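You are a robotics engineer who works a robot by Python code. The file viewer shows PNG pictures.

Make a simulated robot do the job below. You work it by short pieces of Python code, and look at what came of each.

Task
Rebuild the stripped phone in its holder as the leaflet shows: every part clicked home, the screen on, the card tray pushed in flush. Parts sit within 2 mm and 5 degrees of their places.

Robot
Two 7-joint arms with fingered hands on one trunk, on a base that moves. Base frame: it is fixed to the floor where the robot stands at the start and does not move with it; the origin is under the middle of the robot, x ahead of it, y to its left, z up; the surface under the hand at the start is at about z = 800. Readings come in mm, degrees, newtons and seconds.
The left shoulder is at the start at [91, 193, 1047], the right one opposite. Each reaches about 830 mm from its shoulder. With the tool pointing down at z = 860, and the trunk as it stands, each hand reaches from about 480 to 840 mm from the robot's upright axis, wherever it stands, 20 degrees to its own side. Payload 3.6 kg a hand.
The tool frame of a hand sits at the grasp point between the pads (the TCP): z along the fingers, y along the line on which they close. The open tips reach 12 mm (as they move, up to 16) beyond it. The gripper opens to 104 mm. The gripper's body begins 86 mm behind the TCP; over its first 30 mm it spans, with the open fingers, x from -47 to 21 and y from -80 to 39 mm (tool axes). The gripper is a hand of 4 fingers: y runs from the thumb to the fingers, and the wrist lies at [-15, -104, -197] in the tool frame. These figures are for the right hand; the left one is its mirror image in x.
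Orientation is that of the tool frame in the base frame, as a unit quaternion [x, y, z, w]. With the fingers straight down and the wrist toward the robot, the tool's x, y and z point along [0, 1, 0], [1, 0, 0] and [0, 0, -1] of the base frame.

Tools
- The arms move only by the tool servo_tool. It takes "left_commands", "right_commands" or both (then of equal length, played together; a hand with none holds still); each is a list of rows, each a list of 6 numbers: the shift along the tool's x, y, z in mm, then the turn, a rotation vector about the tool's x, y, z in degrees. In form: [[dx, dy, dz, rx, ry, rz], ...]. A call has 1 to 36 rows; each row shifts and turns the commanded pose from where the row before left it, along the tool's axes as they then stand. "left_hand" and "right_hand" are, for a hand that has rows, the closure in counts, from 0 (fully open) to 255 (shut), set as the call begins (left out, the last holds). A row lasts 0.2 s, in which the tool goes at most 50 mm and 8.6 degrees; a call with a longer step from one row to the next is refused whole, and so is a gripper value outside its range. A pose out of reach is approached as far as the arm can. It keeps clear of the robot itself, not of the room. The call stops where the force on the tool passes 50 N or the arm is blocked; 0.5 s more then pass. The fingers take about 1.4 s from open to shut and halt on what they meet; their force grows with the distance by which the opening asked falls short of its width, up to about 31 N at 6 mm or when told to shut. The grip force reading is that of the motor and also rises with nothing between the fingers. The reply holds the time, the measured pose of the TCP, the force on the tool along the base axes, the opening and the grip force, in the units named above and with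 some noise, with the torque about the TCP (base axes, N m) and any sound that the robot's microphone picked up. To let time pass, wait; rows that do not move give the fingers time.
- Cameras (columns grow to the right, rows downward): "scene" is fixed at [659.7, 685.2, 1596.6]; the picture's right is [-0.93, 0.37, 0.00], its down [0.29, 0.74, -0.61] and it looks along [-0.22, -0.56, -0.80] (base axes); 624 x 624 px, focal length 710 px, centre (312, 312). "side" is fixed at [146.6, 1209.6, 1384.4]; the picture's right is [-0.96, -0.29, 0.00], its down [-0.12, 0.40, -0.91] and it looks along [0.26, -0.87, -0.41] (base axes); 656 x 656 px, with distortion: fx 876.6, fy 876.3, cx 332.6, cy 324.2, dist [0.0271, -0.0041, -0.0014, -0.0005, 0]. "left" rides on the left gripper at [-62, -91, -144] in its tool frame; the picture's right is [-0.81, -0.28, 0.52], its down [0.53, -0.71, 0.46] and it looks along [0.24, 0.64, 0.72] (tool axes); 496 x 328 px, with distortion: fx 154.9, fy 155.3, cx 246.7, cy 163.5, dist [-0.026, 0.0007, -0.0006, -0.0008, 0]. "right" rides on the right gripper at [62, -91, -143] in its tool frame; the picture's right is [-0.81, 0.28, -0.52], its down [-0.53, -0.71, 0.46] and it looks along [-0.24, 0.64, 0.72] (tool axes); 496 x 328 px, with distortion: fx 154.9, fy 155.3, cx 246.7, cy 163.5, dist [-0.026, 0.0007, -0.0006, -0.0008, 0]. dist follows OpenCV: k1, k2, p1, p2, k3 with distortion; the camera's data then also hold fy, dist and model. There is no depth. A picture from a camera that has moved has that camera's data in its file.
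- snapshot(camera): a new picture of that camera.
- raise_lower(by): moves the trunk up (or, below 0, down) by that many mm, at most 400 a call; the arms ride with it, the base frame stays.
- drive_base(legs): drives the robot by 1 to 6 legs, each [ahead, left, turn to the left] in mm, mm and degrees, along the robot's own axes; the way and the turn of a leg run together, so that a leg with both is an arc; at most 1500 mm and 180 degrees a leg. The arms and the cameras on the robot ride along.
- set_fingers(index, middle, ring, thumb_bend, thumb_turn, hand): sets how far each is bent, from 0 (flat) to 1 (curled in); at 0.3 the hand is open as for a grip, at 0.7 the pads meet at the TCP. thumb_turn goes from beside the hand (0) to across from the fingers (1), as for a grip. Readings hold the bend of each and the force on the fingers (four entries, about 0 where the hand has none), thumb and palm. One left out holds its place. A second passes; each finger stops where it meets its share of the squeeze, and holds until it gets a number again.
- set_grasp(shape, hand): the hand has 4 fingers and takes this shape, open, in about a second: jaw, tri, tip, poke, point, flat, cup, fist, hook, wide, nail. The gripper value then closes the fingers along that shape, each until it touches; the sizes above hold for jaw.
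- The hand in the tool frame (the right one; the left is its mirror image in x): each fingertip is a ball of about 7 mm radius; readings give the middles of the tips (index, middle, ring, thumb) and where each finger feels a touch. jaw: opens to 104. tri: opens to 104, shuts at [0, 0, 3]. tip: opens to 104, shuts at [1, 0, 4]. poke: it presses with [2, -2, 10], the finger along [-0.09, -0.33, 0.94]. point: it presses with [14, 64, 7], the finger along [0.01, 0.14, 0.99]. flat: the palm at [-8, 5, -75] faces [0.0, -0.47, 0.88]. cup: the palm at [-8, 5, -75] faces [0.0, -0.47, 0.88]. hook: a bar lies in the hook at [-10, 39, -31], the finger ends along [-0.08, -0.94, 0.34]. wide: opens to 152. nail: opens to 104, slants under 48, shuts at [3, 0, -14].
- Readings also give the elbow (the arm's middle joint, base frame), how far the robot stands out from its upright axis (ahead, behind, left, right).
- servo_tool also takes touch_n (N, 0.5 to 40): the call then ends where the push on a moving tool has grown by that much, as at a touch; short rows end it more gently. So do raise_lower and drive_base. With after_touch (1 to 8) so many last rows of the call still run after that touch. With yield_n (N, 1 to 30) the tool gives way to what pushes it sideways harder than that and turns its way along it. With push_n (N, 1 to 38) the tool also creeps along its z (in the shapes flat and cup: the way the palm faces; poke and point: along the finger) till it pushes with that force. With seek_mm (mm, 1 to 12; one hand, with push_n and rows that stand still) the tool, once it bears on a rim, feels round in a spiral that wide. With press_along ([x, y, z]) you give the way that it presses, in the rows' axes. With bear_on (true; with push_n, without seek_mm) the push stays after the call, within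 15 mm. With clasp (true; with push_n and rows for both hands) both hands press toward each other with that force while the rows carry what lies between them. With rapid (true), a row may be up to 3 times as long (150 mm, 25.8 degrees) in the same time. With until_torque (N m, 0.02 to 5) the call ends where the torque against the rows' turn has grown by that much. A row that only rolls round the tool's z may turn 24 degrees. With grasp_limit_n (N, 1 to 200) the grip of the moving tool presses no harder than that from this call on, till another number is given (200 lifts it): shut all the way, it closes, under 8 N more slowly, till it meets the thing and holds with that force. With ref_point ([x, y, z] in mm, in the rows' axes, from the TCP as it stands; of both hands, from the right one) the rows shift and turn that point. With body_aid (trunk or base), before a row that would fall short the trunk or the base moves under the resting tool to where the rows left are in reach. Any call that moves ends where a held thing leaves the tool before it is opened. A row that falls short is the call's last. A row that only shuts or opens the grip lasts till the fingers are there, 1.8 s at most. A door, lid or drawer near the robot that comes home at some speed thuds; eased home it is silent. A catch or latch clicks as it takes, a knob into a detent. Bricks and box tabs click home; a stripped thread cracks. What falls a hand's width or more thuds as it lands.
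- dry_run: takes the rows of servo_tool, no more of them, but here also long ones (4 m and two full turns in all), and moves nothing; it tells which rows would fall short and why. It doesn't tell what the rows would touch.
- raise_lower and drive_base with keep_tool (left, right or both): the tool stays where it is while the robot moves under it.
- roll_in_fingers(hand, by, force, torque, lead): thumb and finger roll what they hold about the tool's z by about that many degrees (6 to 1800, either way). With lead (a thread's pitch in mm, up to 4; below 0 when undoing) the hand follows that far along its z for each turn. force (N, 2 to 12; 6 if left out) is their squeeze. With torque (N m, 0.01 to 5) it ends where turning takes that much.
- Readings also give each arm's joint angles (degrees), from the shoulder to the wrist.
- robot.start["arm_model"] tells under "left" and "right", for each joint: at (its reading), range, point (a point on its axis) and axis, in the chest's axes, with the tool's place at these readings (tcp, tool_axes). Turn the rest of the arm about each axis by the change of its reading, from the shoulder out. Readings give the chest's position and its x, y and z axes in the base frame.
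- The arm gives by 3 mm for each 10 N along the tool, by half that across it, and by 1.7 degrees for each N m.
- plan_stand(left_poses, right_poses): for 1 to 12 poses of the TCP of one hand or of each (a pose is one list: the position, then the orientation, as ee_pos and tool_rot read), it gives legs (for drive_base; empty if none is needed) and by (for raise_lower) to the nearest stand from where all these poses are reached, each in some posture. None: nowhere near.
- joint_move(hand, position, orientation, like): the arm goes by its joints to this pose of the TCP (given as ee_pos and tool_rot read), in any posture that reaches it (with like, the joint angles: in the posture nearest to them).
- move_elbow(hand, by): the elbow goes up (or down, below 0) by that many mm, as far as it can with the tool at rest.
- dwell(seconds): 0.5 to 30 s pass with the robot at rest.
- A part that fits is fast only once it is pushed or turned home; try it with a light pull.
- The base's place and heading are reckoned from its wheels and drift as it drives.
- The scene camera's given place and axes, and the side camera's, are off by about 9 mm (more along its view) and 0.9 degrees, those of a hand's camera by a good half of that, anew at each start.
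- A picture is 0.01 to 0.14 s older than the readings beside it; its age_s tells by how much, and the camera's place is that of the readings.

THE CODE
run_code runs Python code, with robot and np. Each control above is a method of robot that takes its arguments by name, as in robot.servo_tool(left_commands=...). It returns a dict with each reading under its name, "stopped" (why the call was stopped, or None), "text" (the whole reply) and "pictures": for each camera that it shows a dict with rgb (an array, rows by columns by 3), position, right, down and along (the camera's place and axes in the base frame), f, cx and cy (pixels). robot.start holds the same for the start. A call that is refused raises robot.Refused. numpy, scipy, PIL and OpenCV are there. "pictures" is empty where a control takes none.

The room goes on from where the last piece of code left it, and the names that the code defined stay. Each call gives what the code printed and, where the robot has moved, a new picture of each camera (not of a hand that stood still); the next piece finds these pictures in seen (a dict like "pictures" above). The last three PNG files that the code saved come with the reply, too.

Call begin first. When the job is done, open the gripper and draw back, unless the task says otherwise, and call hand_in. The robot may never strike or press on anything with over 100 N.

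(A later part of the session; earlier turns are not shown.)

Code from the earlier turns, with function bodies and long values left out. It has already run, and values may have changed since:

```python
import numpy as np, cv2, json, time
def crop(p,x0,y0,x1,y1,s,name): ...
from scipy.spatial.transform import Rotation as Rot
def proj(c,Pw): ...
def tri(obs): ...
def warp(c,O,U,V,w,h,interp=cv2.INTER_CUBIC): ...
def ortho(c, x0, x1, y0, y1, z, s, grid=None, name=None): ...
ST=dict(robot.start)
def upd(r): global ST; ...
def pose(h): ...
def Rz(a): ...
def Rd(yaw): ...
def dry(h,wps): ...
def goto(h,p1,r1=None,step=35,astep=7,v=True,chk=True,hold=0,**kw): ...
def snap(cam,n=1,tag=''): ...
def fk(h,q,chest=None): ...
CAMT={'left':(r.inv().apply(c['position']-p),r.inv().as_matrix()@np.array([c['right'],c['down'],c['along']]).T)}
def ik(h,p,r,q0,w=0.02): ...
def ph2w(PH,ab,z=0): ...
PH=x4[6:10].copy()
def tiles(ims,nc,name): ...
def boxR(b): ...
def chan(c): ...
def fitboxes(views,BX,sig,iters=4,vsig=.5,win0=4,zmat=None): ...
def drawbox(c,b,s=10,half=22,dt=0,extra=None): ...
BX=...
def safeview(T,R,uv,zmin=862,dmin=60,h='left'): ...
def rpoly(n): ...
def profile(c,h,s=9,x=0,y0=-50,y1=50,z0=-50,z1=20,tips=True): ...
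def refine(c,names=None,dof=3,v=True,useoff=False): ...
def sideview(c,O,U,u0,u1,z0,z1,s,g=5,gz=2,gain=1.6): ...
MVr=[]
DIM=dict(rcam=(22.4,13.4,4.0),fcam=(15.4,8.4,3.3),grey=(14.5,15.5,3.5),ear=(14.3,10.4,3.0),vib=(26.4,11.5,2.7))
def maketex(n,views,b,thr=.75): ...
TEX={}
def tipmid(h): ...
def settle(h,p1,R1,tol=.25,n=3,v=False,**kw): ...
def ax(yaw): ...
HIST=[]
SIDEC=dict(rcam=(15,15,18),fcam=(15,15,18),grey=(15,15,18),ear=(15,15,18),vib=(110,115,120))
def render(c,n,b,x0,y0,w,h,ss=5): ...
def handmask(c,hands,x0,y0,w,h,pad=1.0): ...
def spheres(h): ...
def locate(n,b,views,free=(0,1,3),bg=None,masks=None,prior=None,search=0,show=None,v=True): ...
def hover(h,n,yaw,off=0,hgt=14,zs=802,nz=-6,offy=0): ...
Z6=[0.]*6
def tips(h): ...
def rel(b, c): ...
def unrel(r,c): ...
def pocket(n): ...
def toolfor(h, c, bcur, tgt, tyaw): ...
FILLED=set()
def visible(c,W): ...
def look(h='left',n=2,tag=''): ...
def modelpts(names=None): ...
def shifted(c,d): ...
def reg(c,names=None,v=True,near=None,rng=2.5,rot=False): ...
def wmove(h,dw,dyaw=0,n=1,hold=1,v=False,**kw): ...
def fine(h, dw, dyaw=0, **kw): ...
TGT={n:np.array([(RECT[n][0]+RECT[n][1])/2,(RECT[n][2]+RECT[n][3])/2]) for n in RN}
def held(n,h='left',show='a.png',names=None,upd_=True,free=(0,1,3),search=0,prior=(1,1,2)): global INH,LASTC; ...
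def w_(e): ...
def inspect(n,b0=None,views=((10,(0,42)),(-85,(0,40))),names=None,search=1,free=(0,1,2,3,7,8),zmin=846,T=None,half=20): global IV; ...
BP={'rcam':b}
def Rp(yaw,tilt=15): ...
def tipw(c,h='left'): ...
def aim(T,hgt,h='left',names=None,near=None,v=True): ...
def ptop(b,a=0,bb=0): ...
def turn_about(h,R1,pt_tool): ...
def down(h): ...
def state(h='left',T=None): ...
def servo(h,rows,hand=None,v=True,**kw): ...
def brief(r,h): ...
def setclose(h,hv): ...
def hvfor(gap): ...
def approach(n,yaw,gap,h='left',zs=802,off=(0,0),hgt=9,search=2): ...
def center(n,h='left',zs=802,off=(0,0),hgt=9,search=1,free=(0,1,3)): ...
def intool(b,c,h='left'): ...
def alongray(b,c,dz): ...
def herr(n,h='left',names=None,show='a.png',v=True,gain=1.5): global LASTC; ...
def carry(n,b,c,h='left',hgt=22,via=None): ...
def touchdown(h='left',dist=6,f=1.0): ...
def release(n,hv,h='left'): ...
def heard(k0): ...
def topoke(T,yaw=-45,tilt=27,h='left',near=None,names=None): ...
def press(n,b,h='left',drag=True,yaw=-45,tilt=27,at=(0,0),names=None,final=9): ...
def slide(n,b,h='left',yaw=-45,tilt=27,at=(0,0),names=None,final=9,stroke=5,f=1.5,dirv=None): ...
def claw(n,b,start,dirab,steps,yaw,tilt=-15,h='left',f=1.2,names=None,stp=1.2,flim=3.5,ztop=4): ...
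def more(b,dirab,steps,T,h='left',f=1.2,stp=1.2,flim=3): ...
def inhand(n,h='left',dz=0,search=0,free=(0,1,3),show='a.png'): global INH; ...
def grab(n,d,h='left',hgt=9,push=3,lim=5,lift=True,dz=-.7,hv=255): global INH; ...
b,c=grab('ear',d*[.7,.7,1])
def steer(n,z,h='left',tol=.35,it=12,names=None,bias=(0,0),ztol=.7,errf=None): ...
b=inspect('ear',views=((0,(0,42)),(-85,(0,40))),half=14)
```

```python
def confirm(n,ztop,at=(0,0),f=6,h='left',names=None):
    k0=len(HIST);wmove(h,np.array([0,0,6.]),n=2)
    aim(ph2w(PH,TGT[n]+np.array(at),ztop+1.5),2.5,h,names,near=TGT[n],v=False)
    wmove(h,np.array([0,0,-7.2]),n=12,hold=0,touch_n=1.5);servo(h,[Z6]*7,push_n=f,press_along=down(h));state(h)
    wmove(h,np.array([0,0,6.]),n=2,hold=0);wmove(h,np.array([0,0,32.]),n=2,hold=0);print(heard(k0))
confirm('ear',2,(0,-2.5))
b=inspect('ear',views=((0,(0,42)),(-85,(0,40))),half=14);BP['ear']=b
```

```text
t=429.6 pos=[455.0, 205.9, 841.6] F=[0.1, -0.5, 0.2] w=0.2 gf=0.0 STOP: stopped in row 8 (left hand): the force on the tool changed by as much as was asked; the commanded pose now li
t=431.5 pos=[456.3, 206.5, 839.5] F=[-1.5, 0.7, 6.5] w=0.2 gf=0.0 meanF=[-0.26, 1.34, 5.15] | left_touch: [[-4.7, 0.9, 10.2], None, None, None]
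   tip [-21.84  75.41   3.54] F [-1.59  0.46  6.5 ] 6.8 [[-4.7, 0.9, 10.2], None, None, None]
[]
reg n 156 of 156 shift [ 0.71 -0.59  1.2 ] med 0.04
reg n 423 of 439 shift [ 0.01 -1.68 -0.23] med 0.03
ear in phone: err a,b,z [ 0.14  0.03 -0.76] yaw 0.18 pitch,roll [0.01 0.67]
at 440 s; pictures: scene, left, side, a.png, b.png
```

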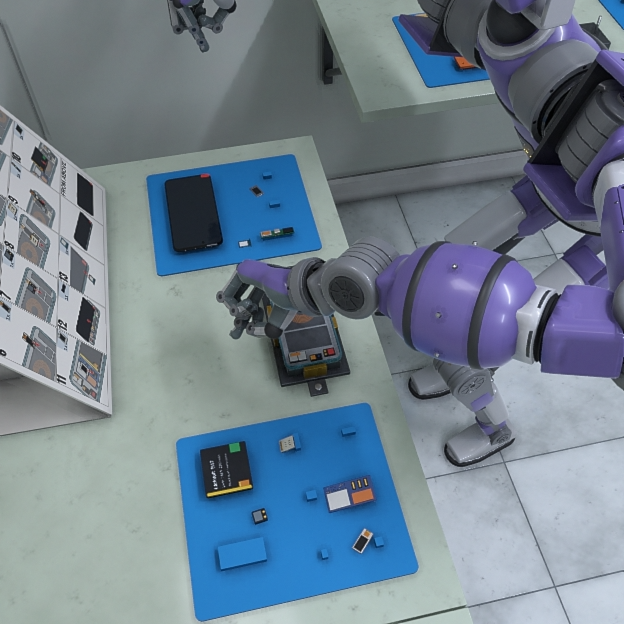

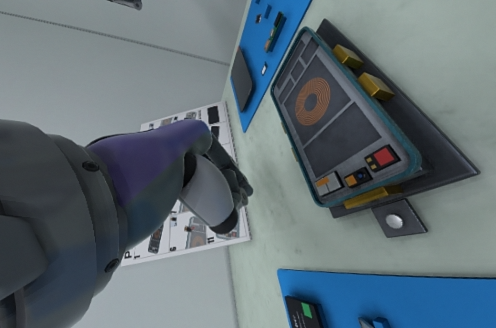

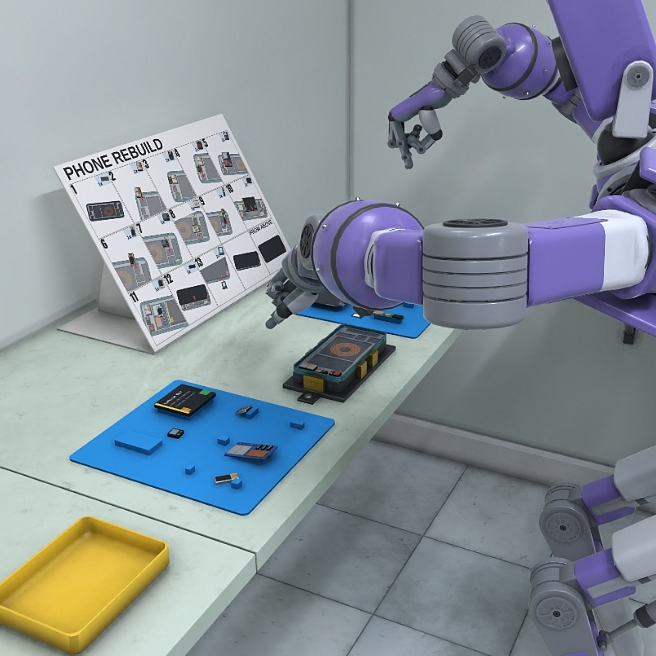

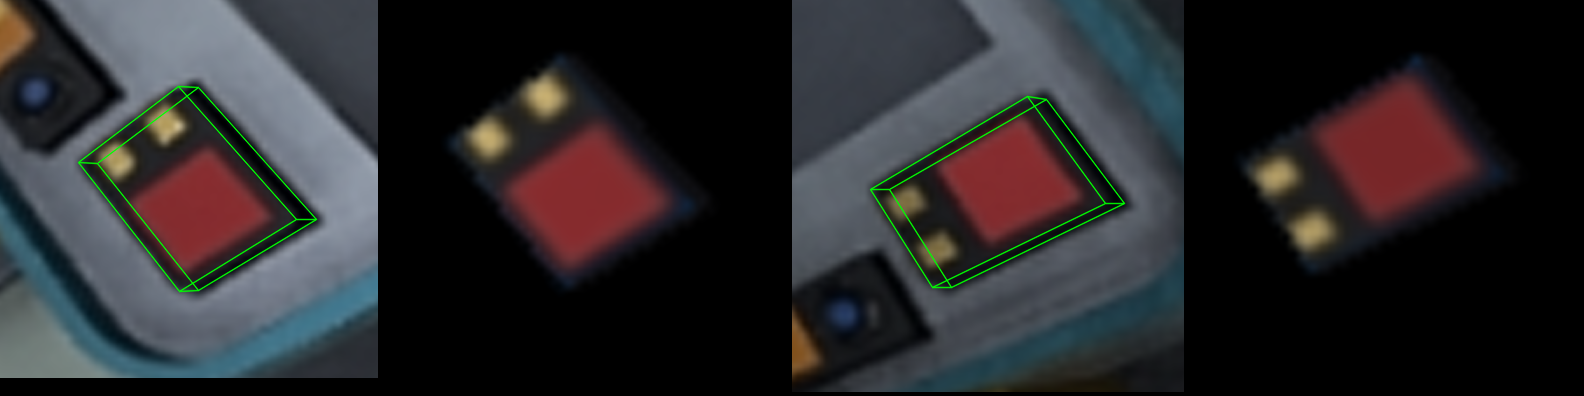

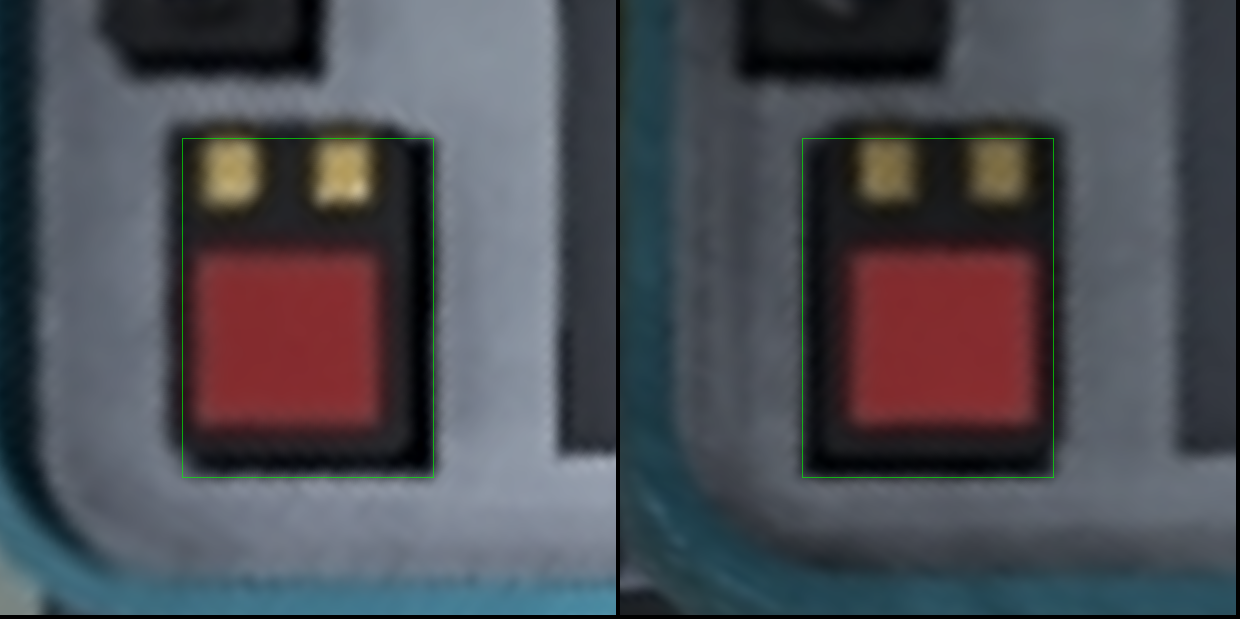

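```python
MV2=[]
goto('left',[560,330,900],Rd(-60)*Rot.from_euler('xy',(0,40),degrees=True),v=False)
for T,yaw,tilt,uv,zm in [((500,387,810),-85,(0,40),(385,160),832),((500,387,810),-65,(0,68),(400,140),830),((548,303,806),-65,(0,68),(400,140),830),((548,303,806),0,(0,55),(390,160),832),((505,387,810),0,(0,45),(385,160),832)]:
    R=Rd(yaw)*Rot.from_euler('xy',tilt,degrees=True);p,d=safeview(T,R,uv,zm,dmin=85)
    q,e=ik('left',p,R,np.array(ST['left_joint angles']));print(p,d,fk('left',q)[2][3:6].round())
    MV2.append((p,R))
print(dry('left',MV2)['text'])
```

```text
[608.71 343.31 855.93] 127 [[ 201.  487. 1045.]
 [ 297.  490. 1036.]
 [ 485.  437. 1017.]]
[622.76 374.43 876.42] 85 [[ 157.  499. 1032.]
 [ 249.  483. 1009.]
 [ 418.  394.  964.]]
[670.76 290.43 872.42] 85 [[ 232.  472. 1014.]
 [ 319.  435.  994.]
 [ 466.  310.  960.]]
[609.51 405.11 859.05] 103 [[ 293.  432. 1067.]
 [ 376.  388. 1041.]
 [ 505.  252.  985.]]
[560.73 490.28 856.91] 118 [[ 200.  486. 1059.]
 [ 293.  463. 1043.]
 [ 456.  362. 1007.]]
every row is in reach
left fingertips at the last pose, as now bent (base frame): [[563.0, 488.0, 852.0], [557.0, 461.0, 896.0], [554.0, 467.0, 913.0], [559.0, 455.0, 881.0]]
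at 442 s; pictures: scene, left, side
```

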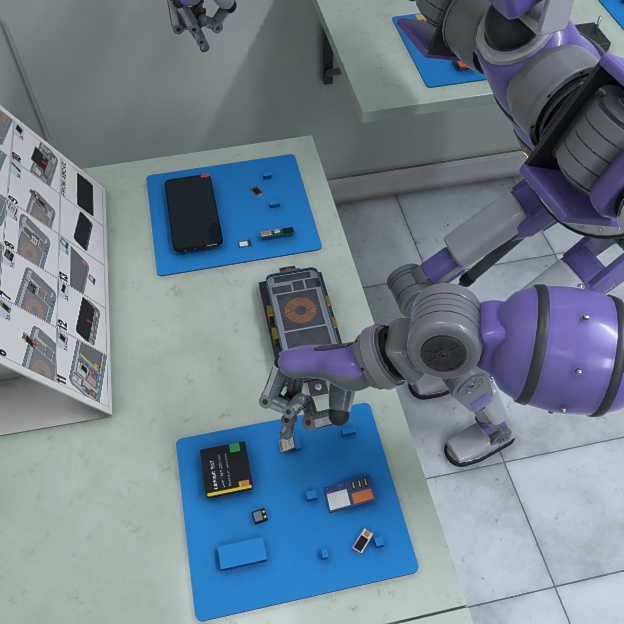

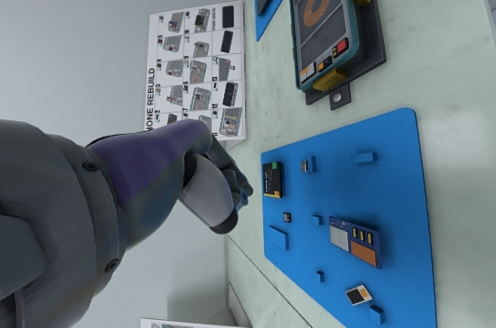

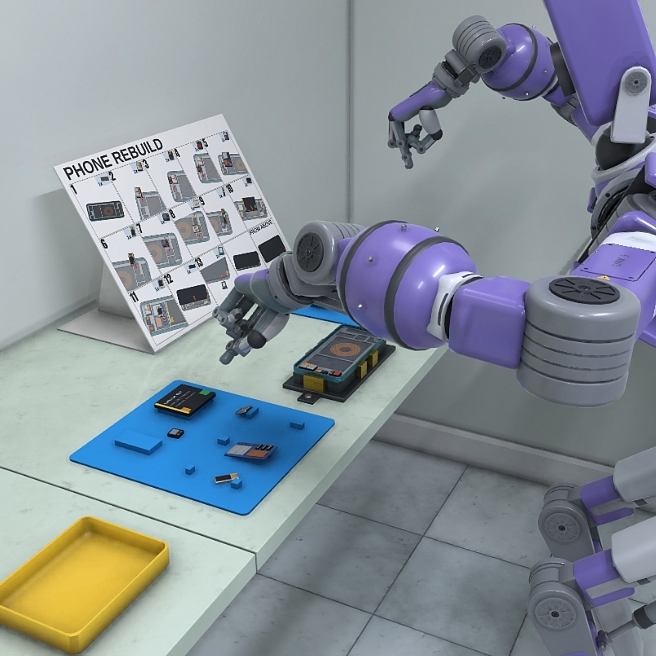

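```python
ps=MV2;MV2=[]
for p,R in ps:
    goto('left',p,R,hold=2,v=False,step=25);MV2.append(look(n=3))
goto('left',[560,440,920],Rd(0),v=False)
tiles([cv2.resize(c['rgb'][30:290,260:496],None,fx=3,fy=3,interpolation=cv2.INTER_CUBIC) for c in MV2[:4]],2,'a.png')
tiles([ortho(c,470,545,362,412,812,8,10) for c in [MV2[0],MV2[1],MV2[4],MVr[0],MVr[5],MVr[8]]],3,'b.png')
```

```text
at 453 s; pictures: scene, left, side, a.png, b.png
```

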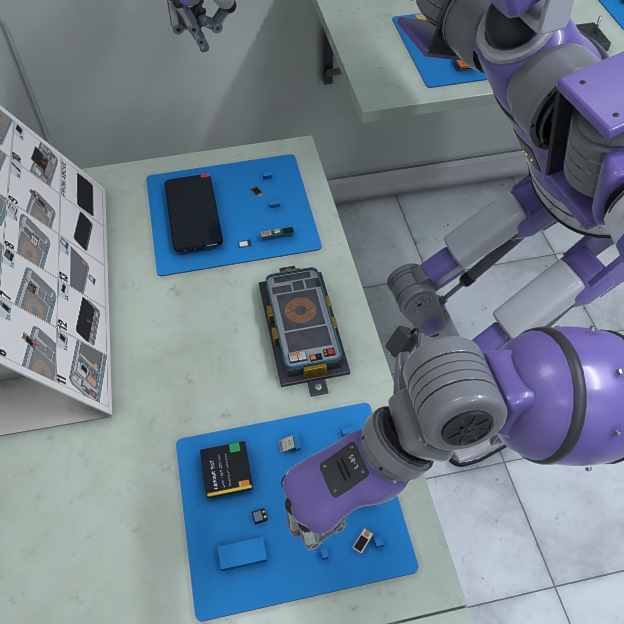

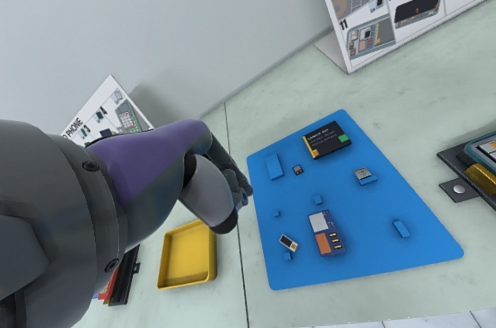

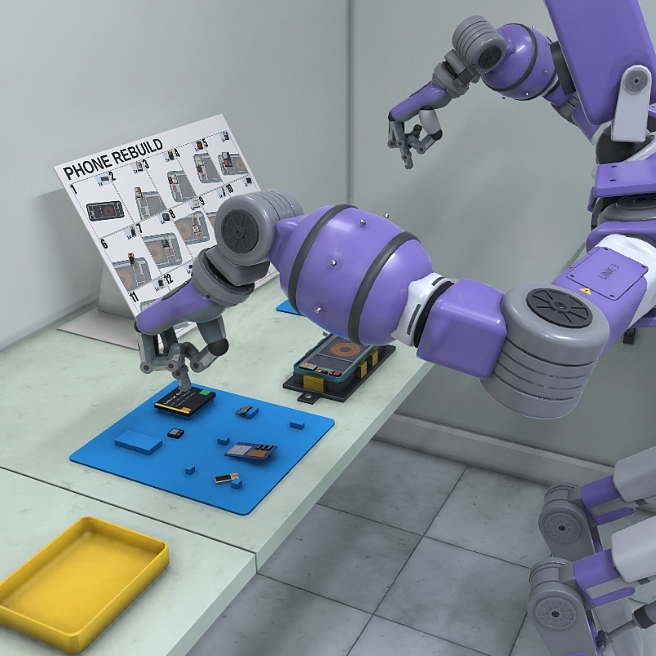

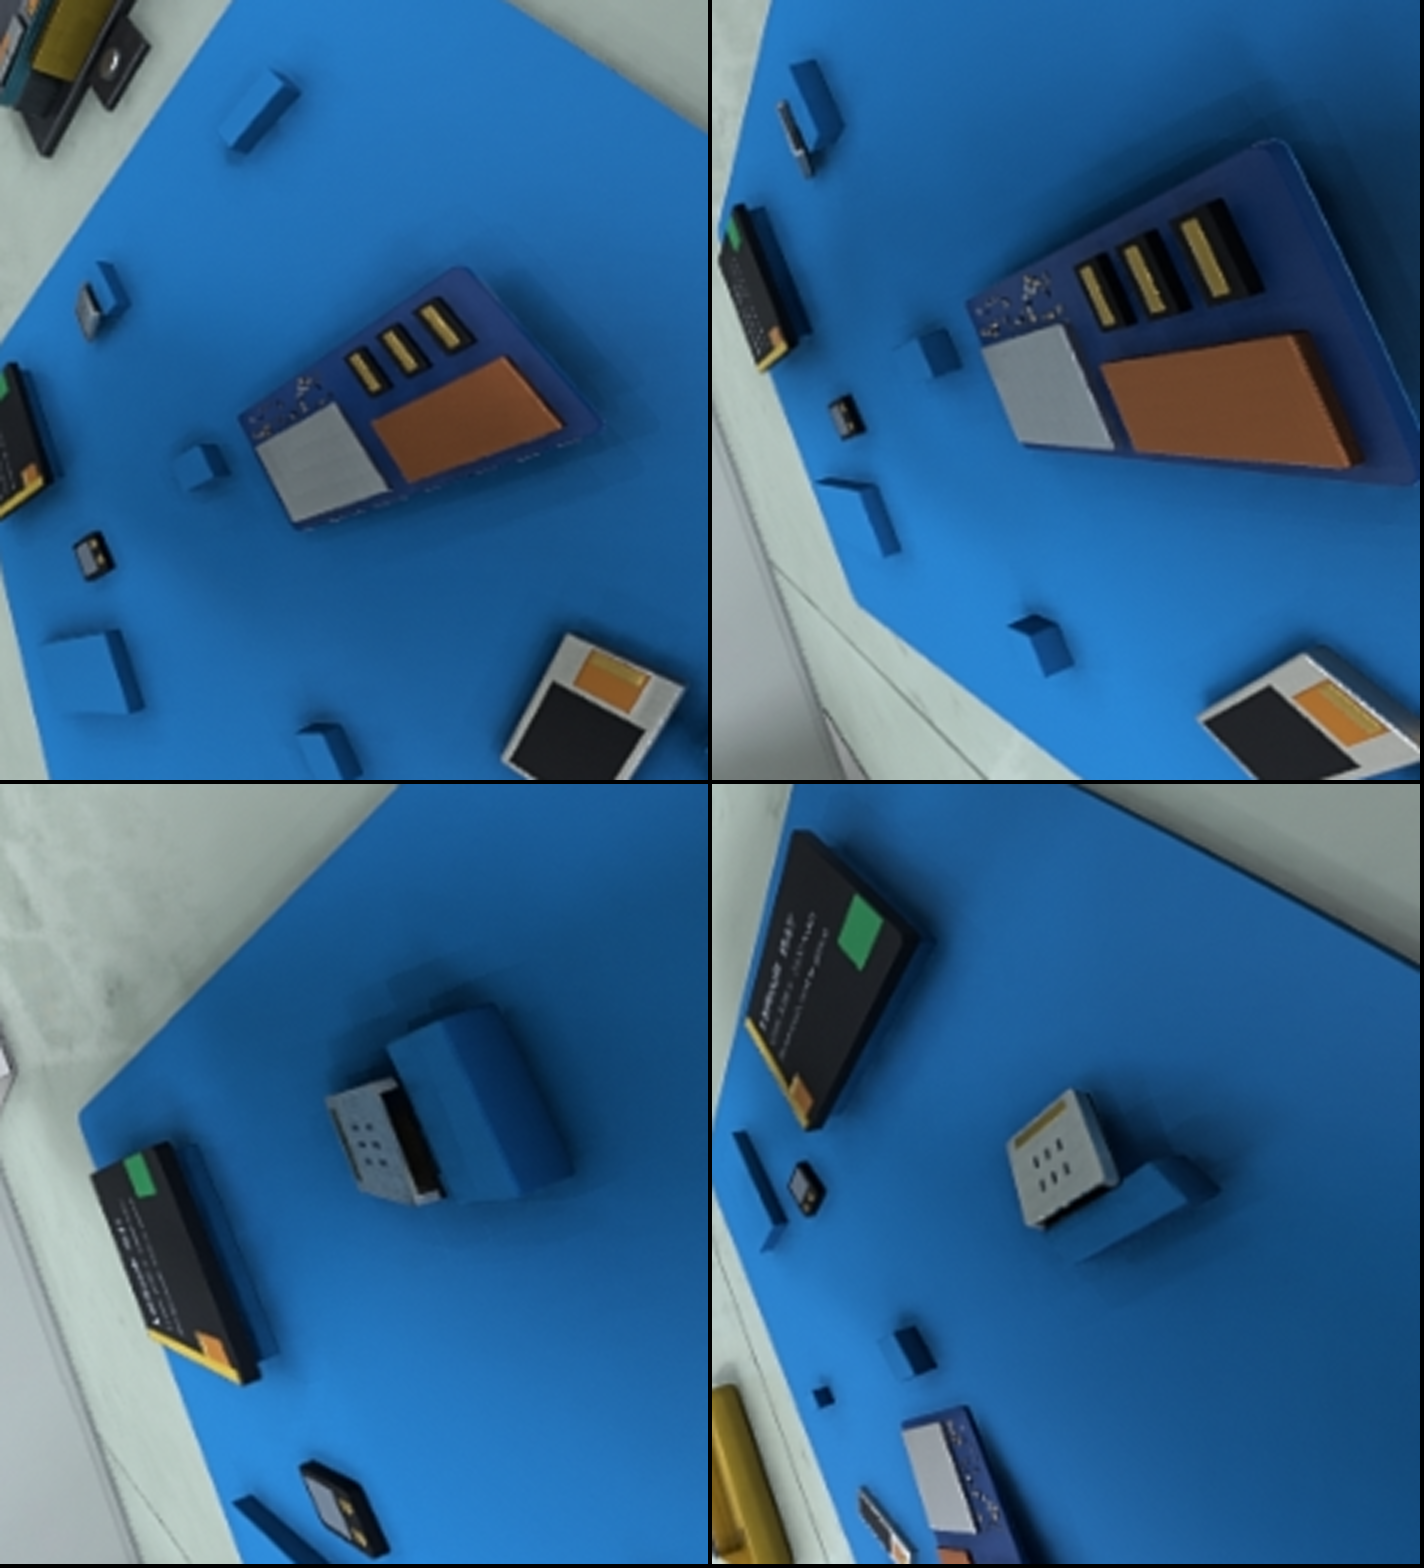

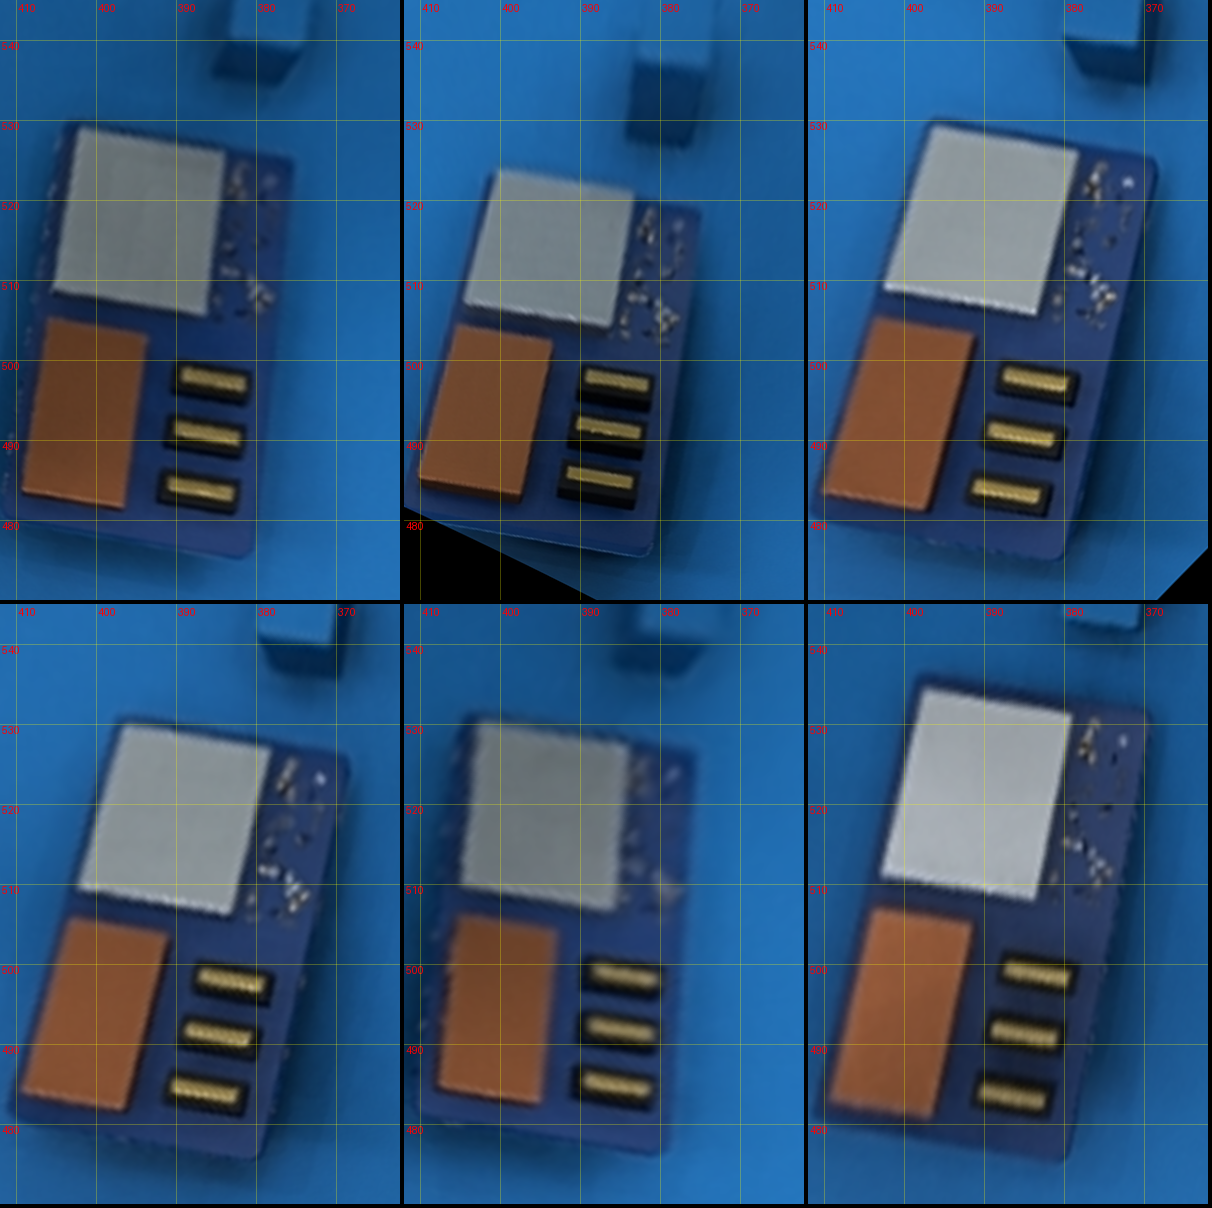

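```python
def withD(c):
    d=dict(c);f=c['rgbf'];d['D']=(f[...,1]-f[...,0])*1.6;return d
def o2w(px,py): return np.array([545-py/8,412-px/8,812])
obs=[(MV2[0],[(81,127),(225,151),(206,316),(53,290)]),(MV2[1],[(93,169),(229,191),(204,326),(60,303)]),(MV2[4],[(125,125),(270,151),(229,315),(76,289)]),(MVr[0],[(122,118),(270,145),(231,310),(78,284)]),(MVr[8],[(114,84),(264,110),(227,295),(72,273)])]
for k in range(4): print(tri([(c,*proj(c,o2w(*q[k]))) for c,q in obs]))
vs=[withD(c) for c in MV2+[MVr[i] for i in (0,2,4,5,7,8)]]
BX['main']=np.array([505.5,389.5,806,-9,57.5,31.5,1.6,8,0.]);BX['sim']=np.array([552.5,302.5,805,-14,16,15.5,2.6,25,0.])
Bf,dt2=fitboxes(vs,BX,{'main':[3,3,3,5,1,1,.5,6,4],'sim':[3,3,3,8,2,1,.7,10,5]},iters=6)
for n in Bf: print(n,Bf[n])
print(dt2)
tiles([drawbox(vs[v],Bf['main'],3,80,dt2[v]) for v in [0,1,4]]+[drawbox(vs[v],Bf['sim'],8,30,dt2[v]) for v in [2,3,9]],3,'a.png')
```

```text
(array([534.65, 400.46, 803.93]), [0.42, 0.7, 0.12, 0.53, 0.22])
(array([531.35, 380.92, 803.77]), [0.26, 1.02, 0.21, 0.57, 0.47])
(array([507.57, 384.93, 807.98]), [0.39, 1.23, 0.32, 0.65, 0.46])
(array([510.6 , 404.53, 808.38]), [0.36, 0.62, 0.17, 0.73, 0.39])
med res 0.2 n 666
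main [506.12 390.5  806.62  -9.04  57.86  31.6    1.41  10.94   2.02]
sim [552.1  303.98 805.57 -14.21  18.8   16.18   2.4   23.79  -3.96]
[[ 0.29 -0.53  0.84]
 [-1.7  -0.66  1.25]
 [-0.02  0.98 -0.04]
 [ 0.66 -0.23 -0.37]
 [ 0.57 -0.15  0.23]
 [-0.09  0.15  0.67]
 [-0.31 -0.27 -0.01]
 [ 0.    0.25 -0.67]
 [-0.24  0.07 -0.34]
 [-0.05  0.19 -0.49]
 [ 0.09  0.24 -0.06]]
at 453 s; pictures: a.png
```

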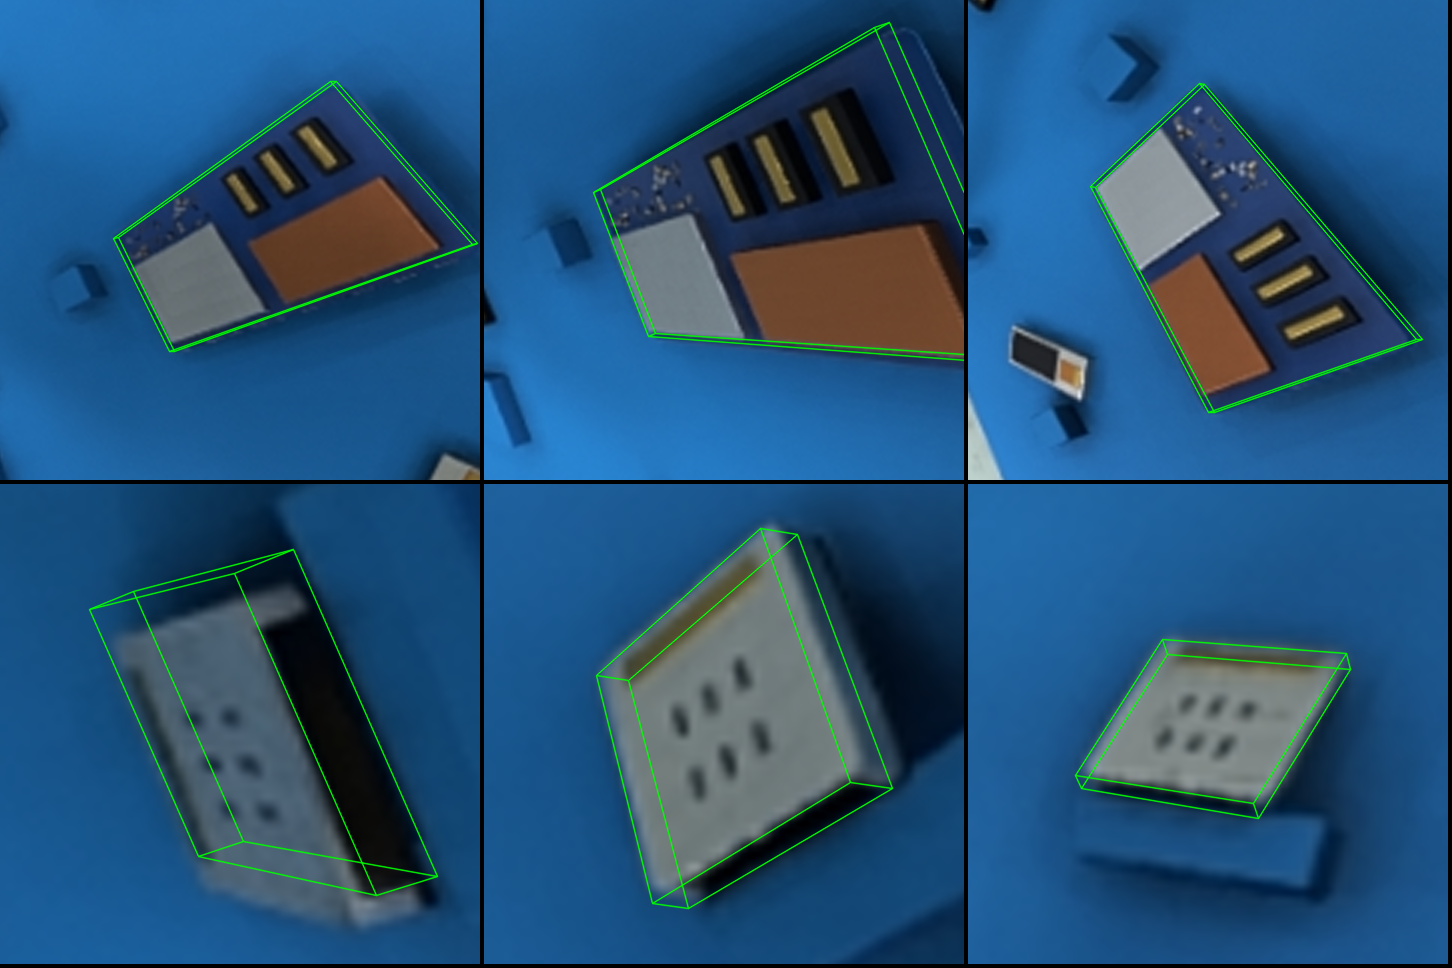

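```python
BX['sim']=Bf['sim']
vs=[withD(c) for c in [MV2[0],MV2[4]]+[MVr[i] for i in (0,2,5,7,8)]]
BX['main']=np.array([506,390.5,806.6,-9,57.6,31.6,1.2,10.2,0.])
Bf,dt2=fitboxes(vs,BX,{'main':[2,2,1,2,.7,.7,.1,.7,.01]},iters=5,win0=2.5);print(Bf,dt2)
b=Bf['main'].copy();Rm=boxR(b)
def partview(c,b,dz,s=10,m=5):
    Rm=boxR(b);L,W=b[4]+2*m,b[5]+2*m;O=b[:3]+Rm.apply([L/2,W/2,dz])
    im=warp(c,O,Rm.apply([0,-1/s,0]),Rm.apply([-1/s,0,0]),int(W*s),int(L*s)).copy()
    cv2.rectangle(im,(int(m*s),int(m*s)),(int((W-m)*s),int((L-m)*s)),(0,255,0),1);return im
vv=[shifted(c,d) for c,d in zip(vs,dt2)]
tiles([partview(vv[i],b,1.2,9) for i in (0,1,2,6)]+[partview(vv[i],b,2.4,9) for i in (0,1,2,6)],4,'a.png')
```

```text
med res 0.16 n 324
{'main': array([506.09, 390.61, 806.43,  -9.63,  57.63,  32.06,   1.28,  10.37,   0.  ])} [[ 0.45 -0.99  0.39]
 [ 0.59 -0.14 -0.06]
 [ 0.    0.3   0.21]
 [-0.28 -0.15 -0.44]
 [-0.48  0.17  0.07]
 [-0.07  0.08 -0.46]
 [-0.03  0.16  0.17]]
at 453 s; pictures: a.png
```

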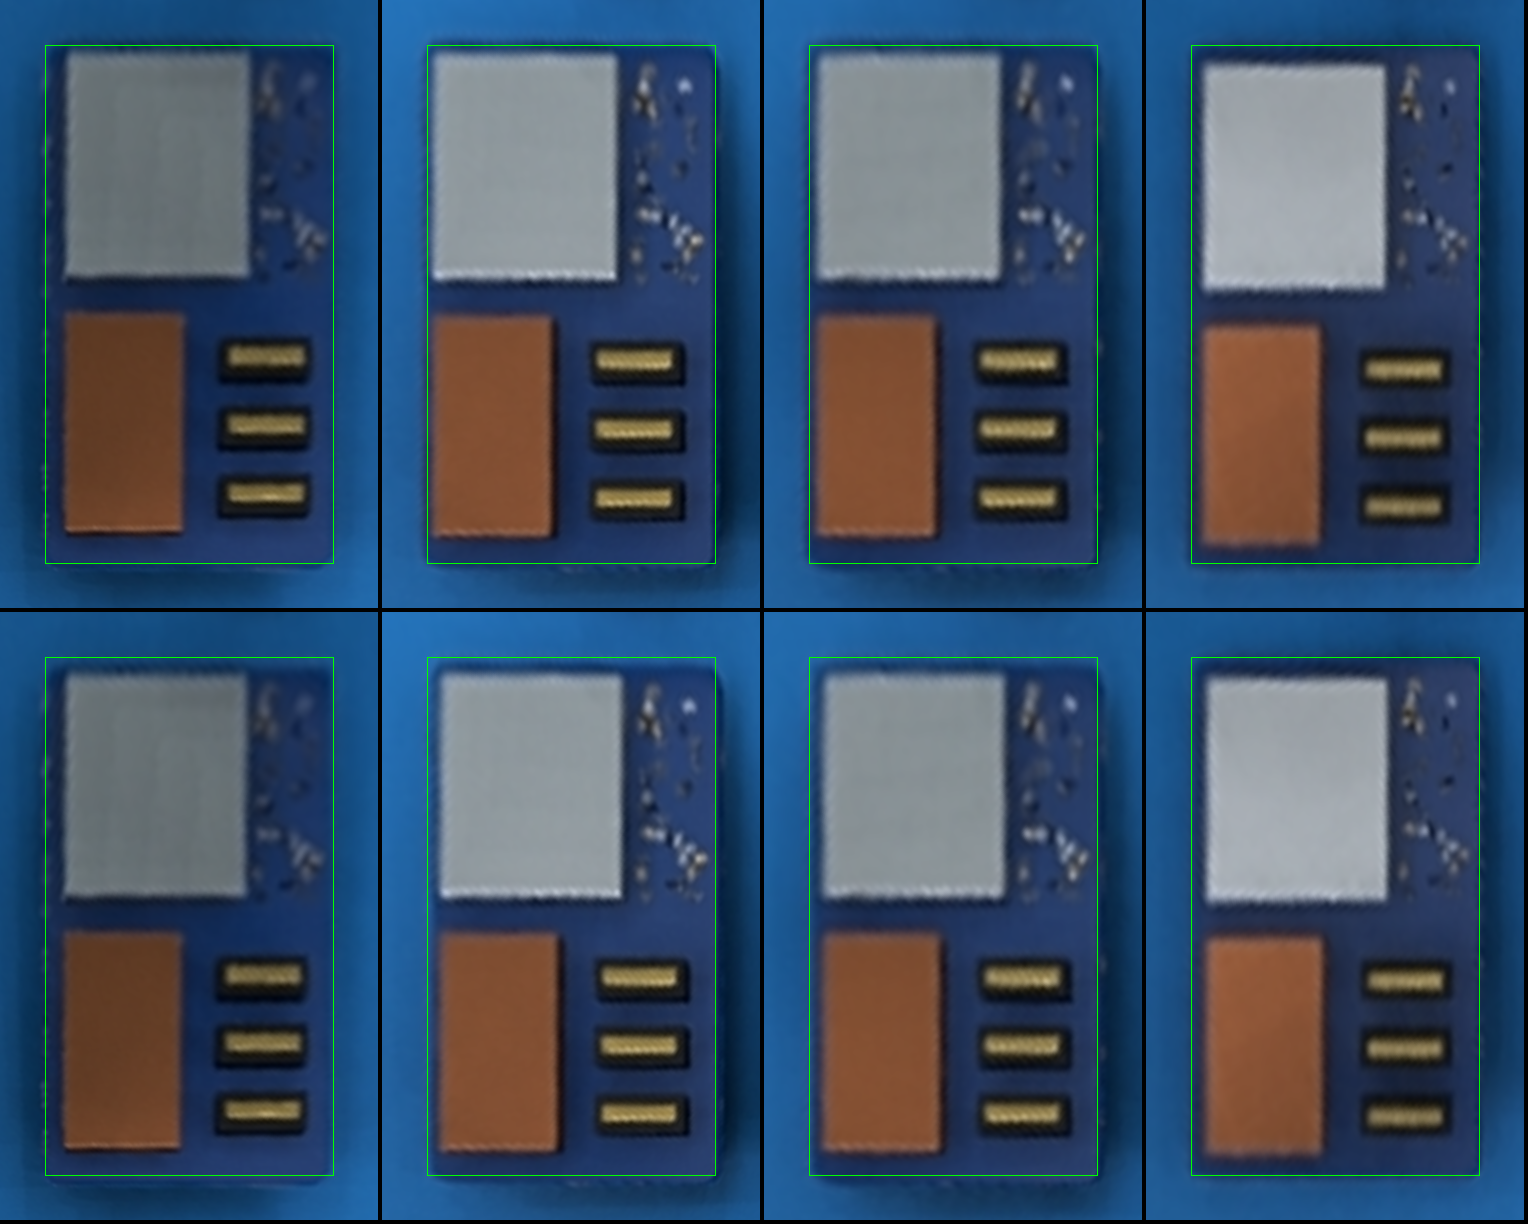

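```python
b[4:7]=DIM['main']=(57.5,31.7,2.5);BX['main']=b;TEX['main']=maketex('main',[vv[6]],b);SIDEC['main']=(35,50,100)
upd(robot.set_grasp(shape='nail',hand='left'));setclose('left',hvfor(41));print(tips('left'),ST['left_width'])
RG=boxR(b)*Rd(-90);G=b[:3]+boxR(b).apply([-3,0,-.8]);m=tipmid('left')
p=G-RG.apply([m[0],m[1],-6]);print(p,RG.as_matrix().T)
goto('left',p+[0,0,60],RG,v=False);goto('left',p+[0,0,12],RG,step=12,hold=1,v=False)
c=look(n=3);b1=locate('main',b,[c],bg=True,masks=[c['occ']],search=2,show='a.png');print(b1[:3]-b[:3]);print(intool(b1,c))
```

```text
main [1.3]
idx [ -2.2  23.6 -14.5] th [ -2.4 -24.5 -15.1] ff [0.1, 0.0, 0.0, 0.1, 0.1, 0.0] 34.0
[504.12 390.49 799.87] [[ 0.97 -0.16 -0.18]
 [-0.17 -0.99 -0.  ]
 [-0.18  0.03 -0.98]]
main -> [535.41 412.2  806.43 -17.79] [10.37  0.  ] rms [16.7]
[29.33 21.59  0.  ]
[ 28.74 -26.91  -0.64]
at 462 s; pictures: scene, left, side, a.png
```

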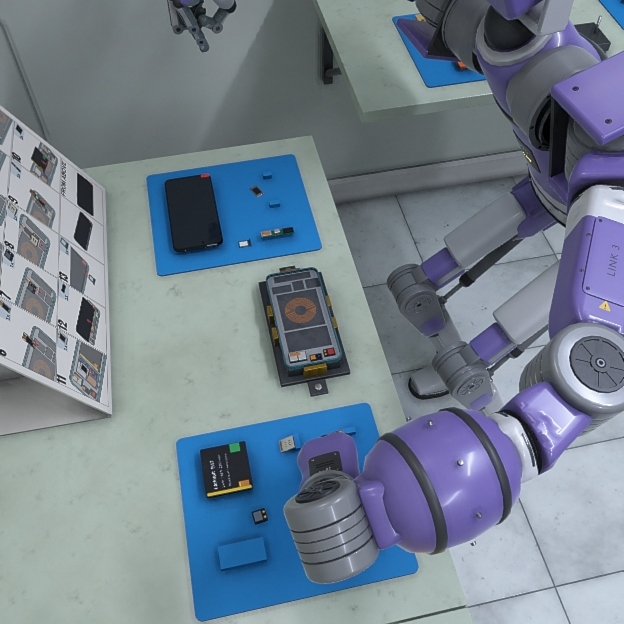

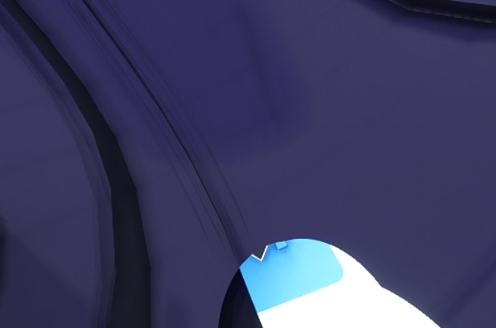

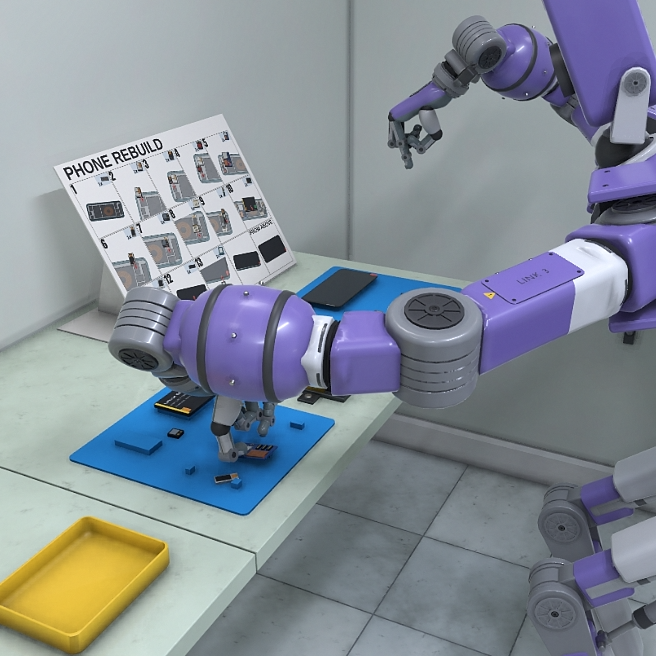

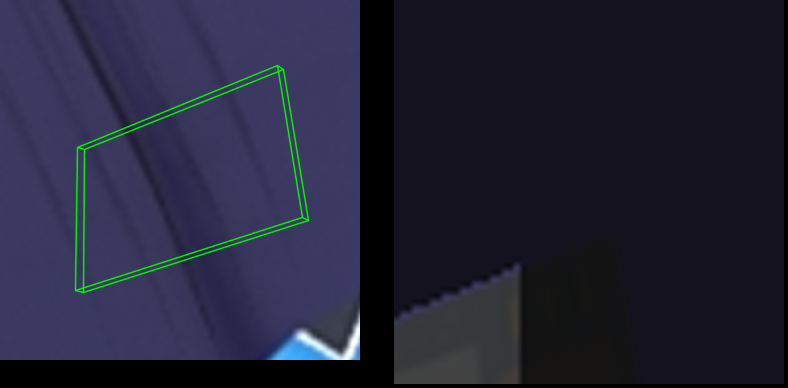

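```python
print(ST['left_joint angles'],ST['left_elbow'],ST['left_wrist_force'],ST['left_wrist_torque'],ST['left_ee_pos'],ST['stopped'])
def camgap(h,q):
    p,R,J=fk(h,q);cp=p+R@CAMT[h][0];a,b_=J[4],J[5];t=np.clip((cp-a)@(b_-a)/((b_-a)@(b_-a)),0,1);return np.linalg.norm(cp-a-t*(b_-a)),t
q=np.array(ST['left_joint angles']);print(camgap('left',q))
print([round(camgap('left',np.array(x[4]['left_joint angles']))[0]) for x in HIST[::12]])
for dq in [(-40,0,40),(-20,0,20),(20,0,-20),(35,-10,-40)]:
    q2,e=ik('left',*pose('left'),q+np.r_[dq,0,0,0,0],w=.05);print(q2.round(),round(e,1),fk('left',q2)[2][3],camgap('left',q2))
```

```text
[110.6, 55.9, -68.9, 53.6, 113.5, -107.9, -93.8] [284.3, 435.9, 1000.1] [-0.8, -0.3, -0.1] [0.01, 0.01, -0.02] [502.9, 390.0, 811.5] None
(np.float64(37.16240398997944), np.float64(0.5538263584783291))
[95, 95, 95, 95, 94, 95, 95, 95, 95, 95, 95, 95, 95, 95, 95]
[ 100.   52.  -46.   54.  100. -115.  -91.] 0.1 [288.4  427.29 970.69] (np.float64(27.322065719433024), np.float64(0.5356676172767108))
[ 103.   54.  -52.   54.  104. -113.  -92.] 0.0 [287.08 430.55 978.34] (np.float64(29.624003674841703), np.float64(0.5393606774620314))
[ 120.   57.  -88.   54.  123. -103.  -96.] 0.0 [ 285.21  439.55 1022.98] (np.float64(45.101169510873426), np.float64(0.5733229276556625))
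[ 129.   57. -105.   54.  132.  -99.  -99.] 0.0 [ 287.66  438.32 1043.91] (np.float64(52.43226637849654), np.float64(0.5957418640524826))
at 462 s; pictures: none, as the robot has not moved
```

```python
wmove('left',np.array([0,0,60.]),n=3,hold=0)
goto('left',[520,380,885],Rd(-10),v=False)
RG=boxR(b)*Rd(90);m=tipmid('left');p=G-RG.apply([m[0],m[1],-6])
goto('left',p+[0,0,60],RG,v=False);goto('left',p+[0,0,12],RG,step=12,hold=1,v=False);print(ST['left_joint angles'])
c=look(n=3);b1=locate('main',b,[c],bg=True,masks=[c['occ']],search=2,show='a.png');print(b1[:3]-b[:3]);print(intool(b1,c))
b2=locate('main',b1,[c],bg=True,masks=[c['occ']],free=(0,1,2,3));print(intool(b2,c))
```

```text
[128.0, 61.1, -99.6, 102.1, 61.8, -109.0, 115.0]
main -> [507.17 389.6  806.43  -9.02] [10.37  0.  ] rms [24.4]
[ 1.09 -1.02  0.  ]
[-7.55 -2.41  4.38]
main -> [506.58 390.88 804.83  -9.18] [10.37  0.  ] rms [24.5]
[-7.05 -1.24  6.09]
at 470 s; pictures: scene, left, side, a.png
```

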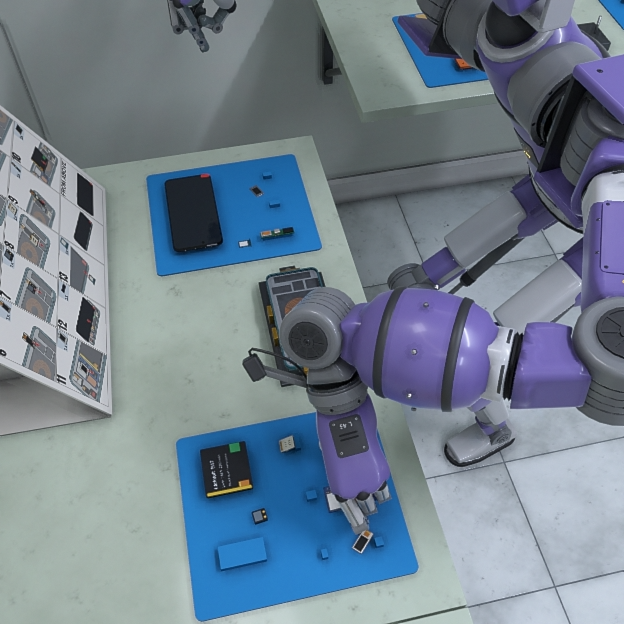

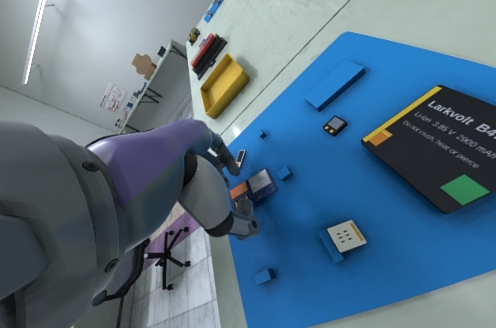

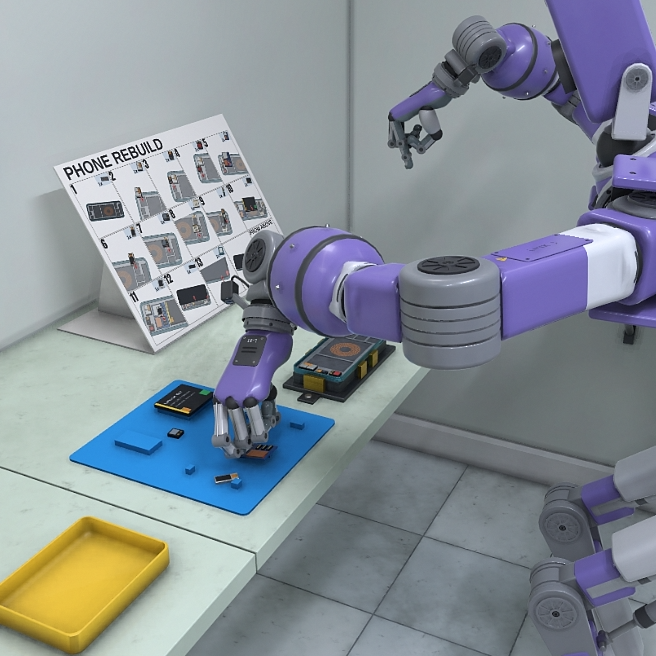

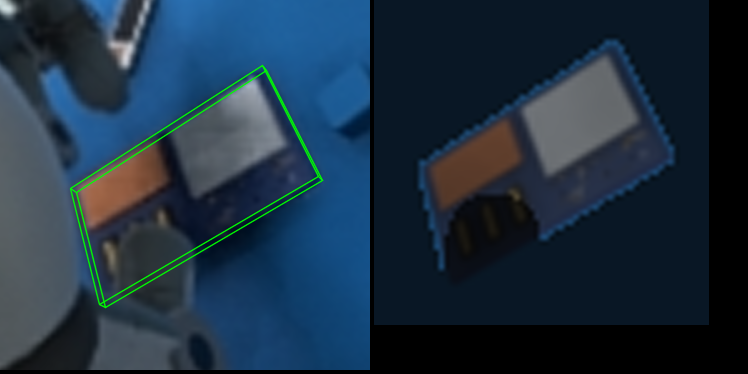

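```python
bm=b1.copy();bm[:3]=(b1[:3]+b2[:3])/2
p,R=pose('left');m=tipmid('left');G=bm[:3]+boxR(bm).apply([-3,0,-.8]);d=G-(c['tcp']+R.apply([m[0],m[1],-6]));print(d)
wmove('left',d,n=3)
r=wmove('left',np.array([0,0,-7.8]),n=13,hold=0,touch_n=1.5,v=True);print(tips('left'))
c=look(n=2);bt=locate('main',b,[c],bg=True,masks=[c['occ']],search=1);print('at touch',intool(bt,c))
wmove('left',np.array([0,0,4.2]),n=2)
c=look(n=2);bt=locate('main',b,[c],bg=True,masks=[c['occ']],search=1,show='a.png');print('raised',intool(bt,c),ST['left_ee_pos'],tips('left'))
s=snap('side',3);u=np.int32(proj(s,pose('left')[0]));crop(s,u[0]-50,u[1]-50,u[0]+50,u[1]+30,10,'b.png')
```

```text
[  0.29  -1.49 -12.31]
t=473.3 pos=[500.5, 393.1, 798.0] F=[-0.5, 1.3, 1.7] w=33.1 gf=0.0 STOP: stopped in row 9 (left hand): the force on the tool changed by as much as was asked; the commanded pose now li | left_touch: [[-5.1, 20.4, -6.0], None, None, None]
idx [ -1.3  24.8 -12.6] th [ -1.  -24.5 -15.4] ff [2.0, 0.1, 0.0, 0.0, 0.1, 0.0]
main -> [506.15 391.46 806.43  -9.26] [10.37  0.  ] rms [26.5]
at touch [-3.6  -0.79 -9.83]
main -> [506.39 390.48 806.43  -9.72] [10.37  0.  ] rms [24.4]
raised [-5.76 -0.5  -6.38] [499.1, 392.3, 801.1] idx [ -2.5  24.1 -13.6] th [ -1.  -24.5 -15.4] ff [0.0, 0.0, 0.1, 0.0, 0.1, 0.0]
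at 474 s; pictures: scene, left, side, a.png, b.png
```

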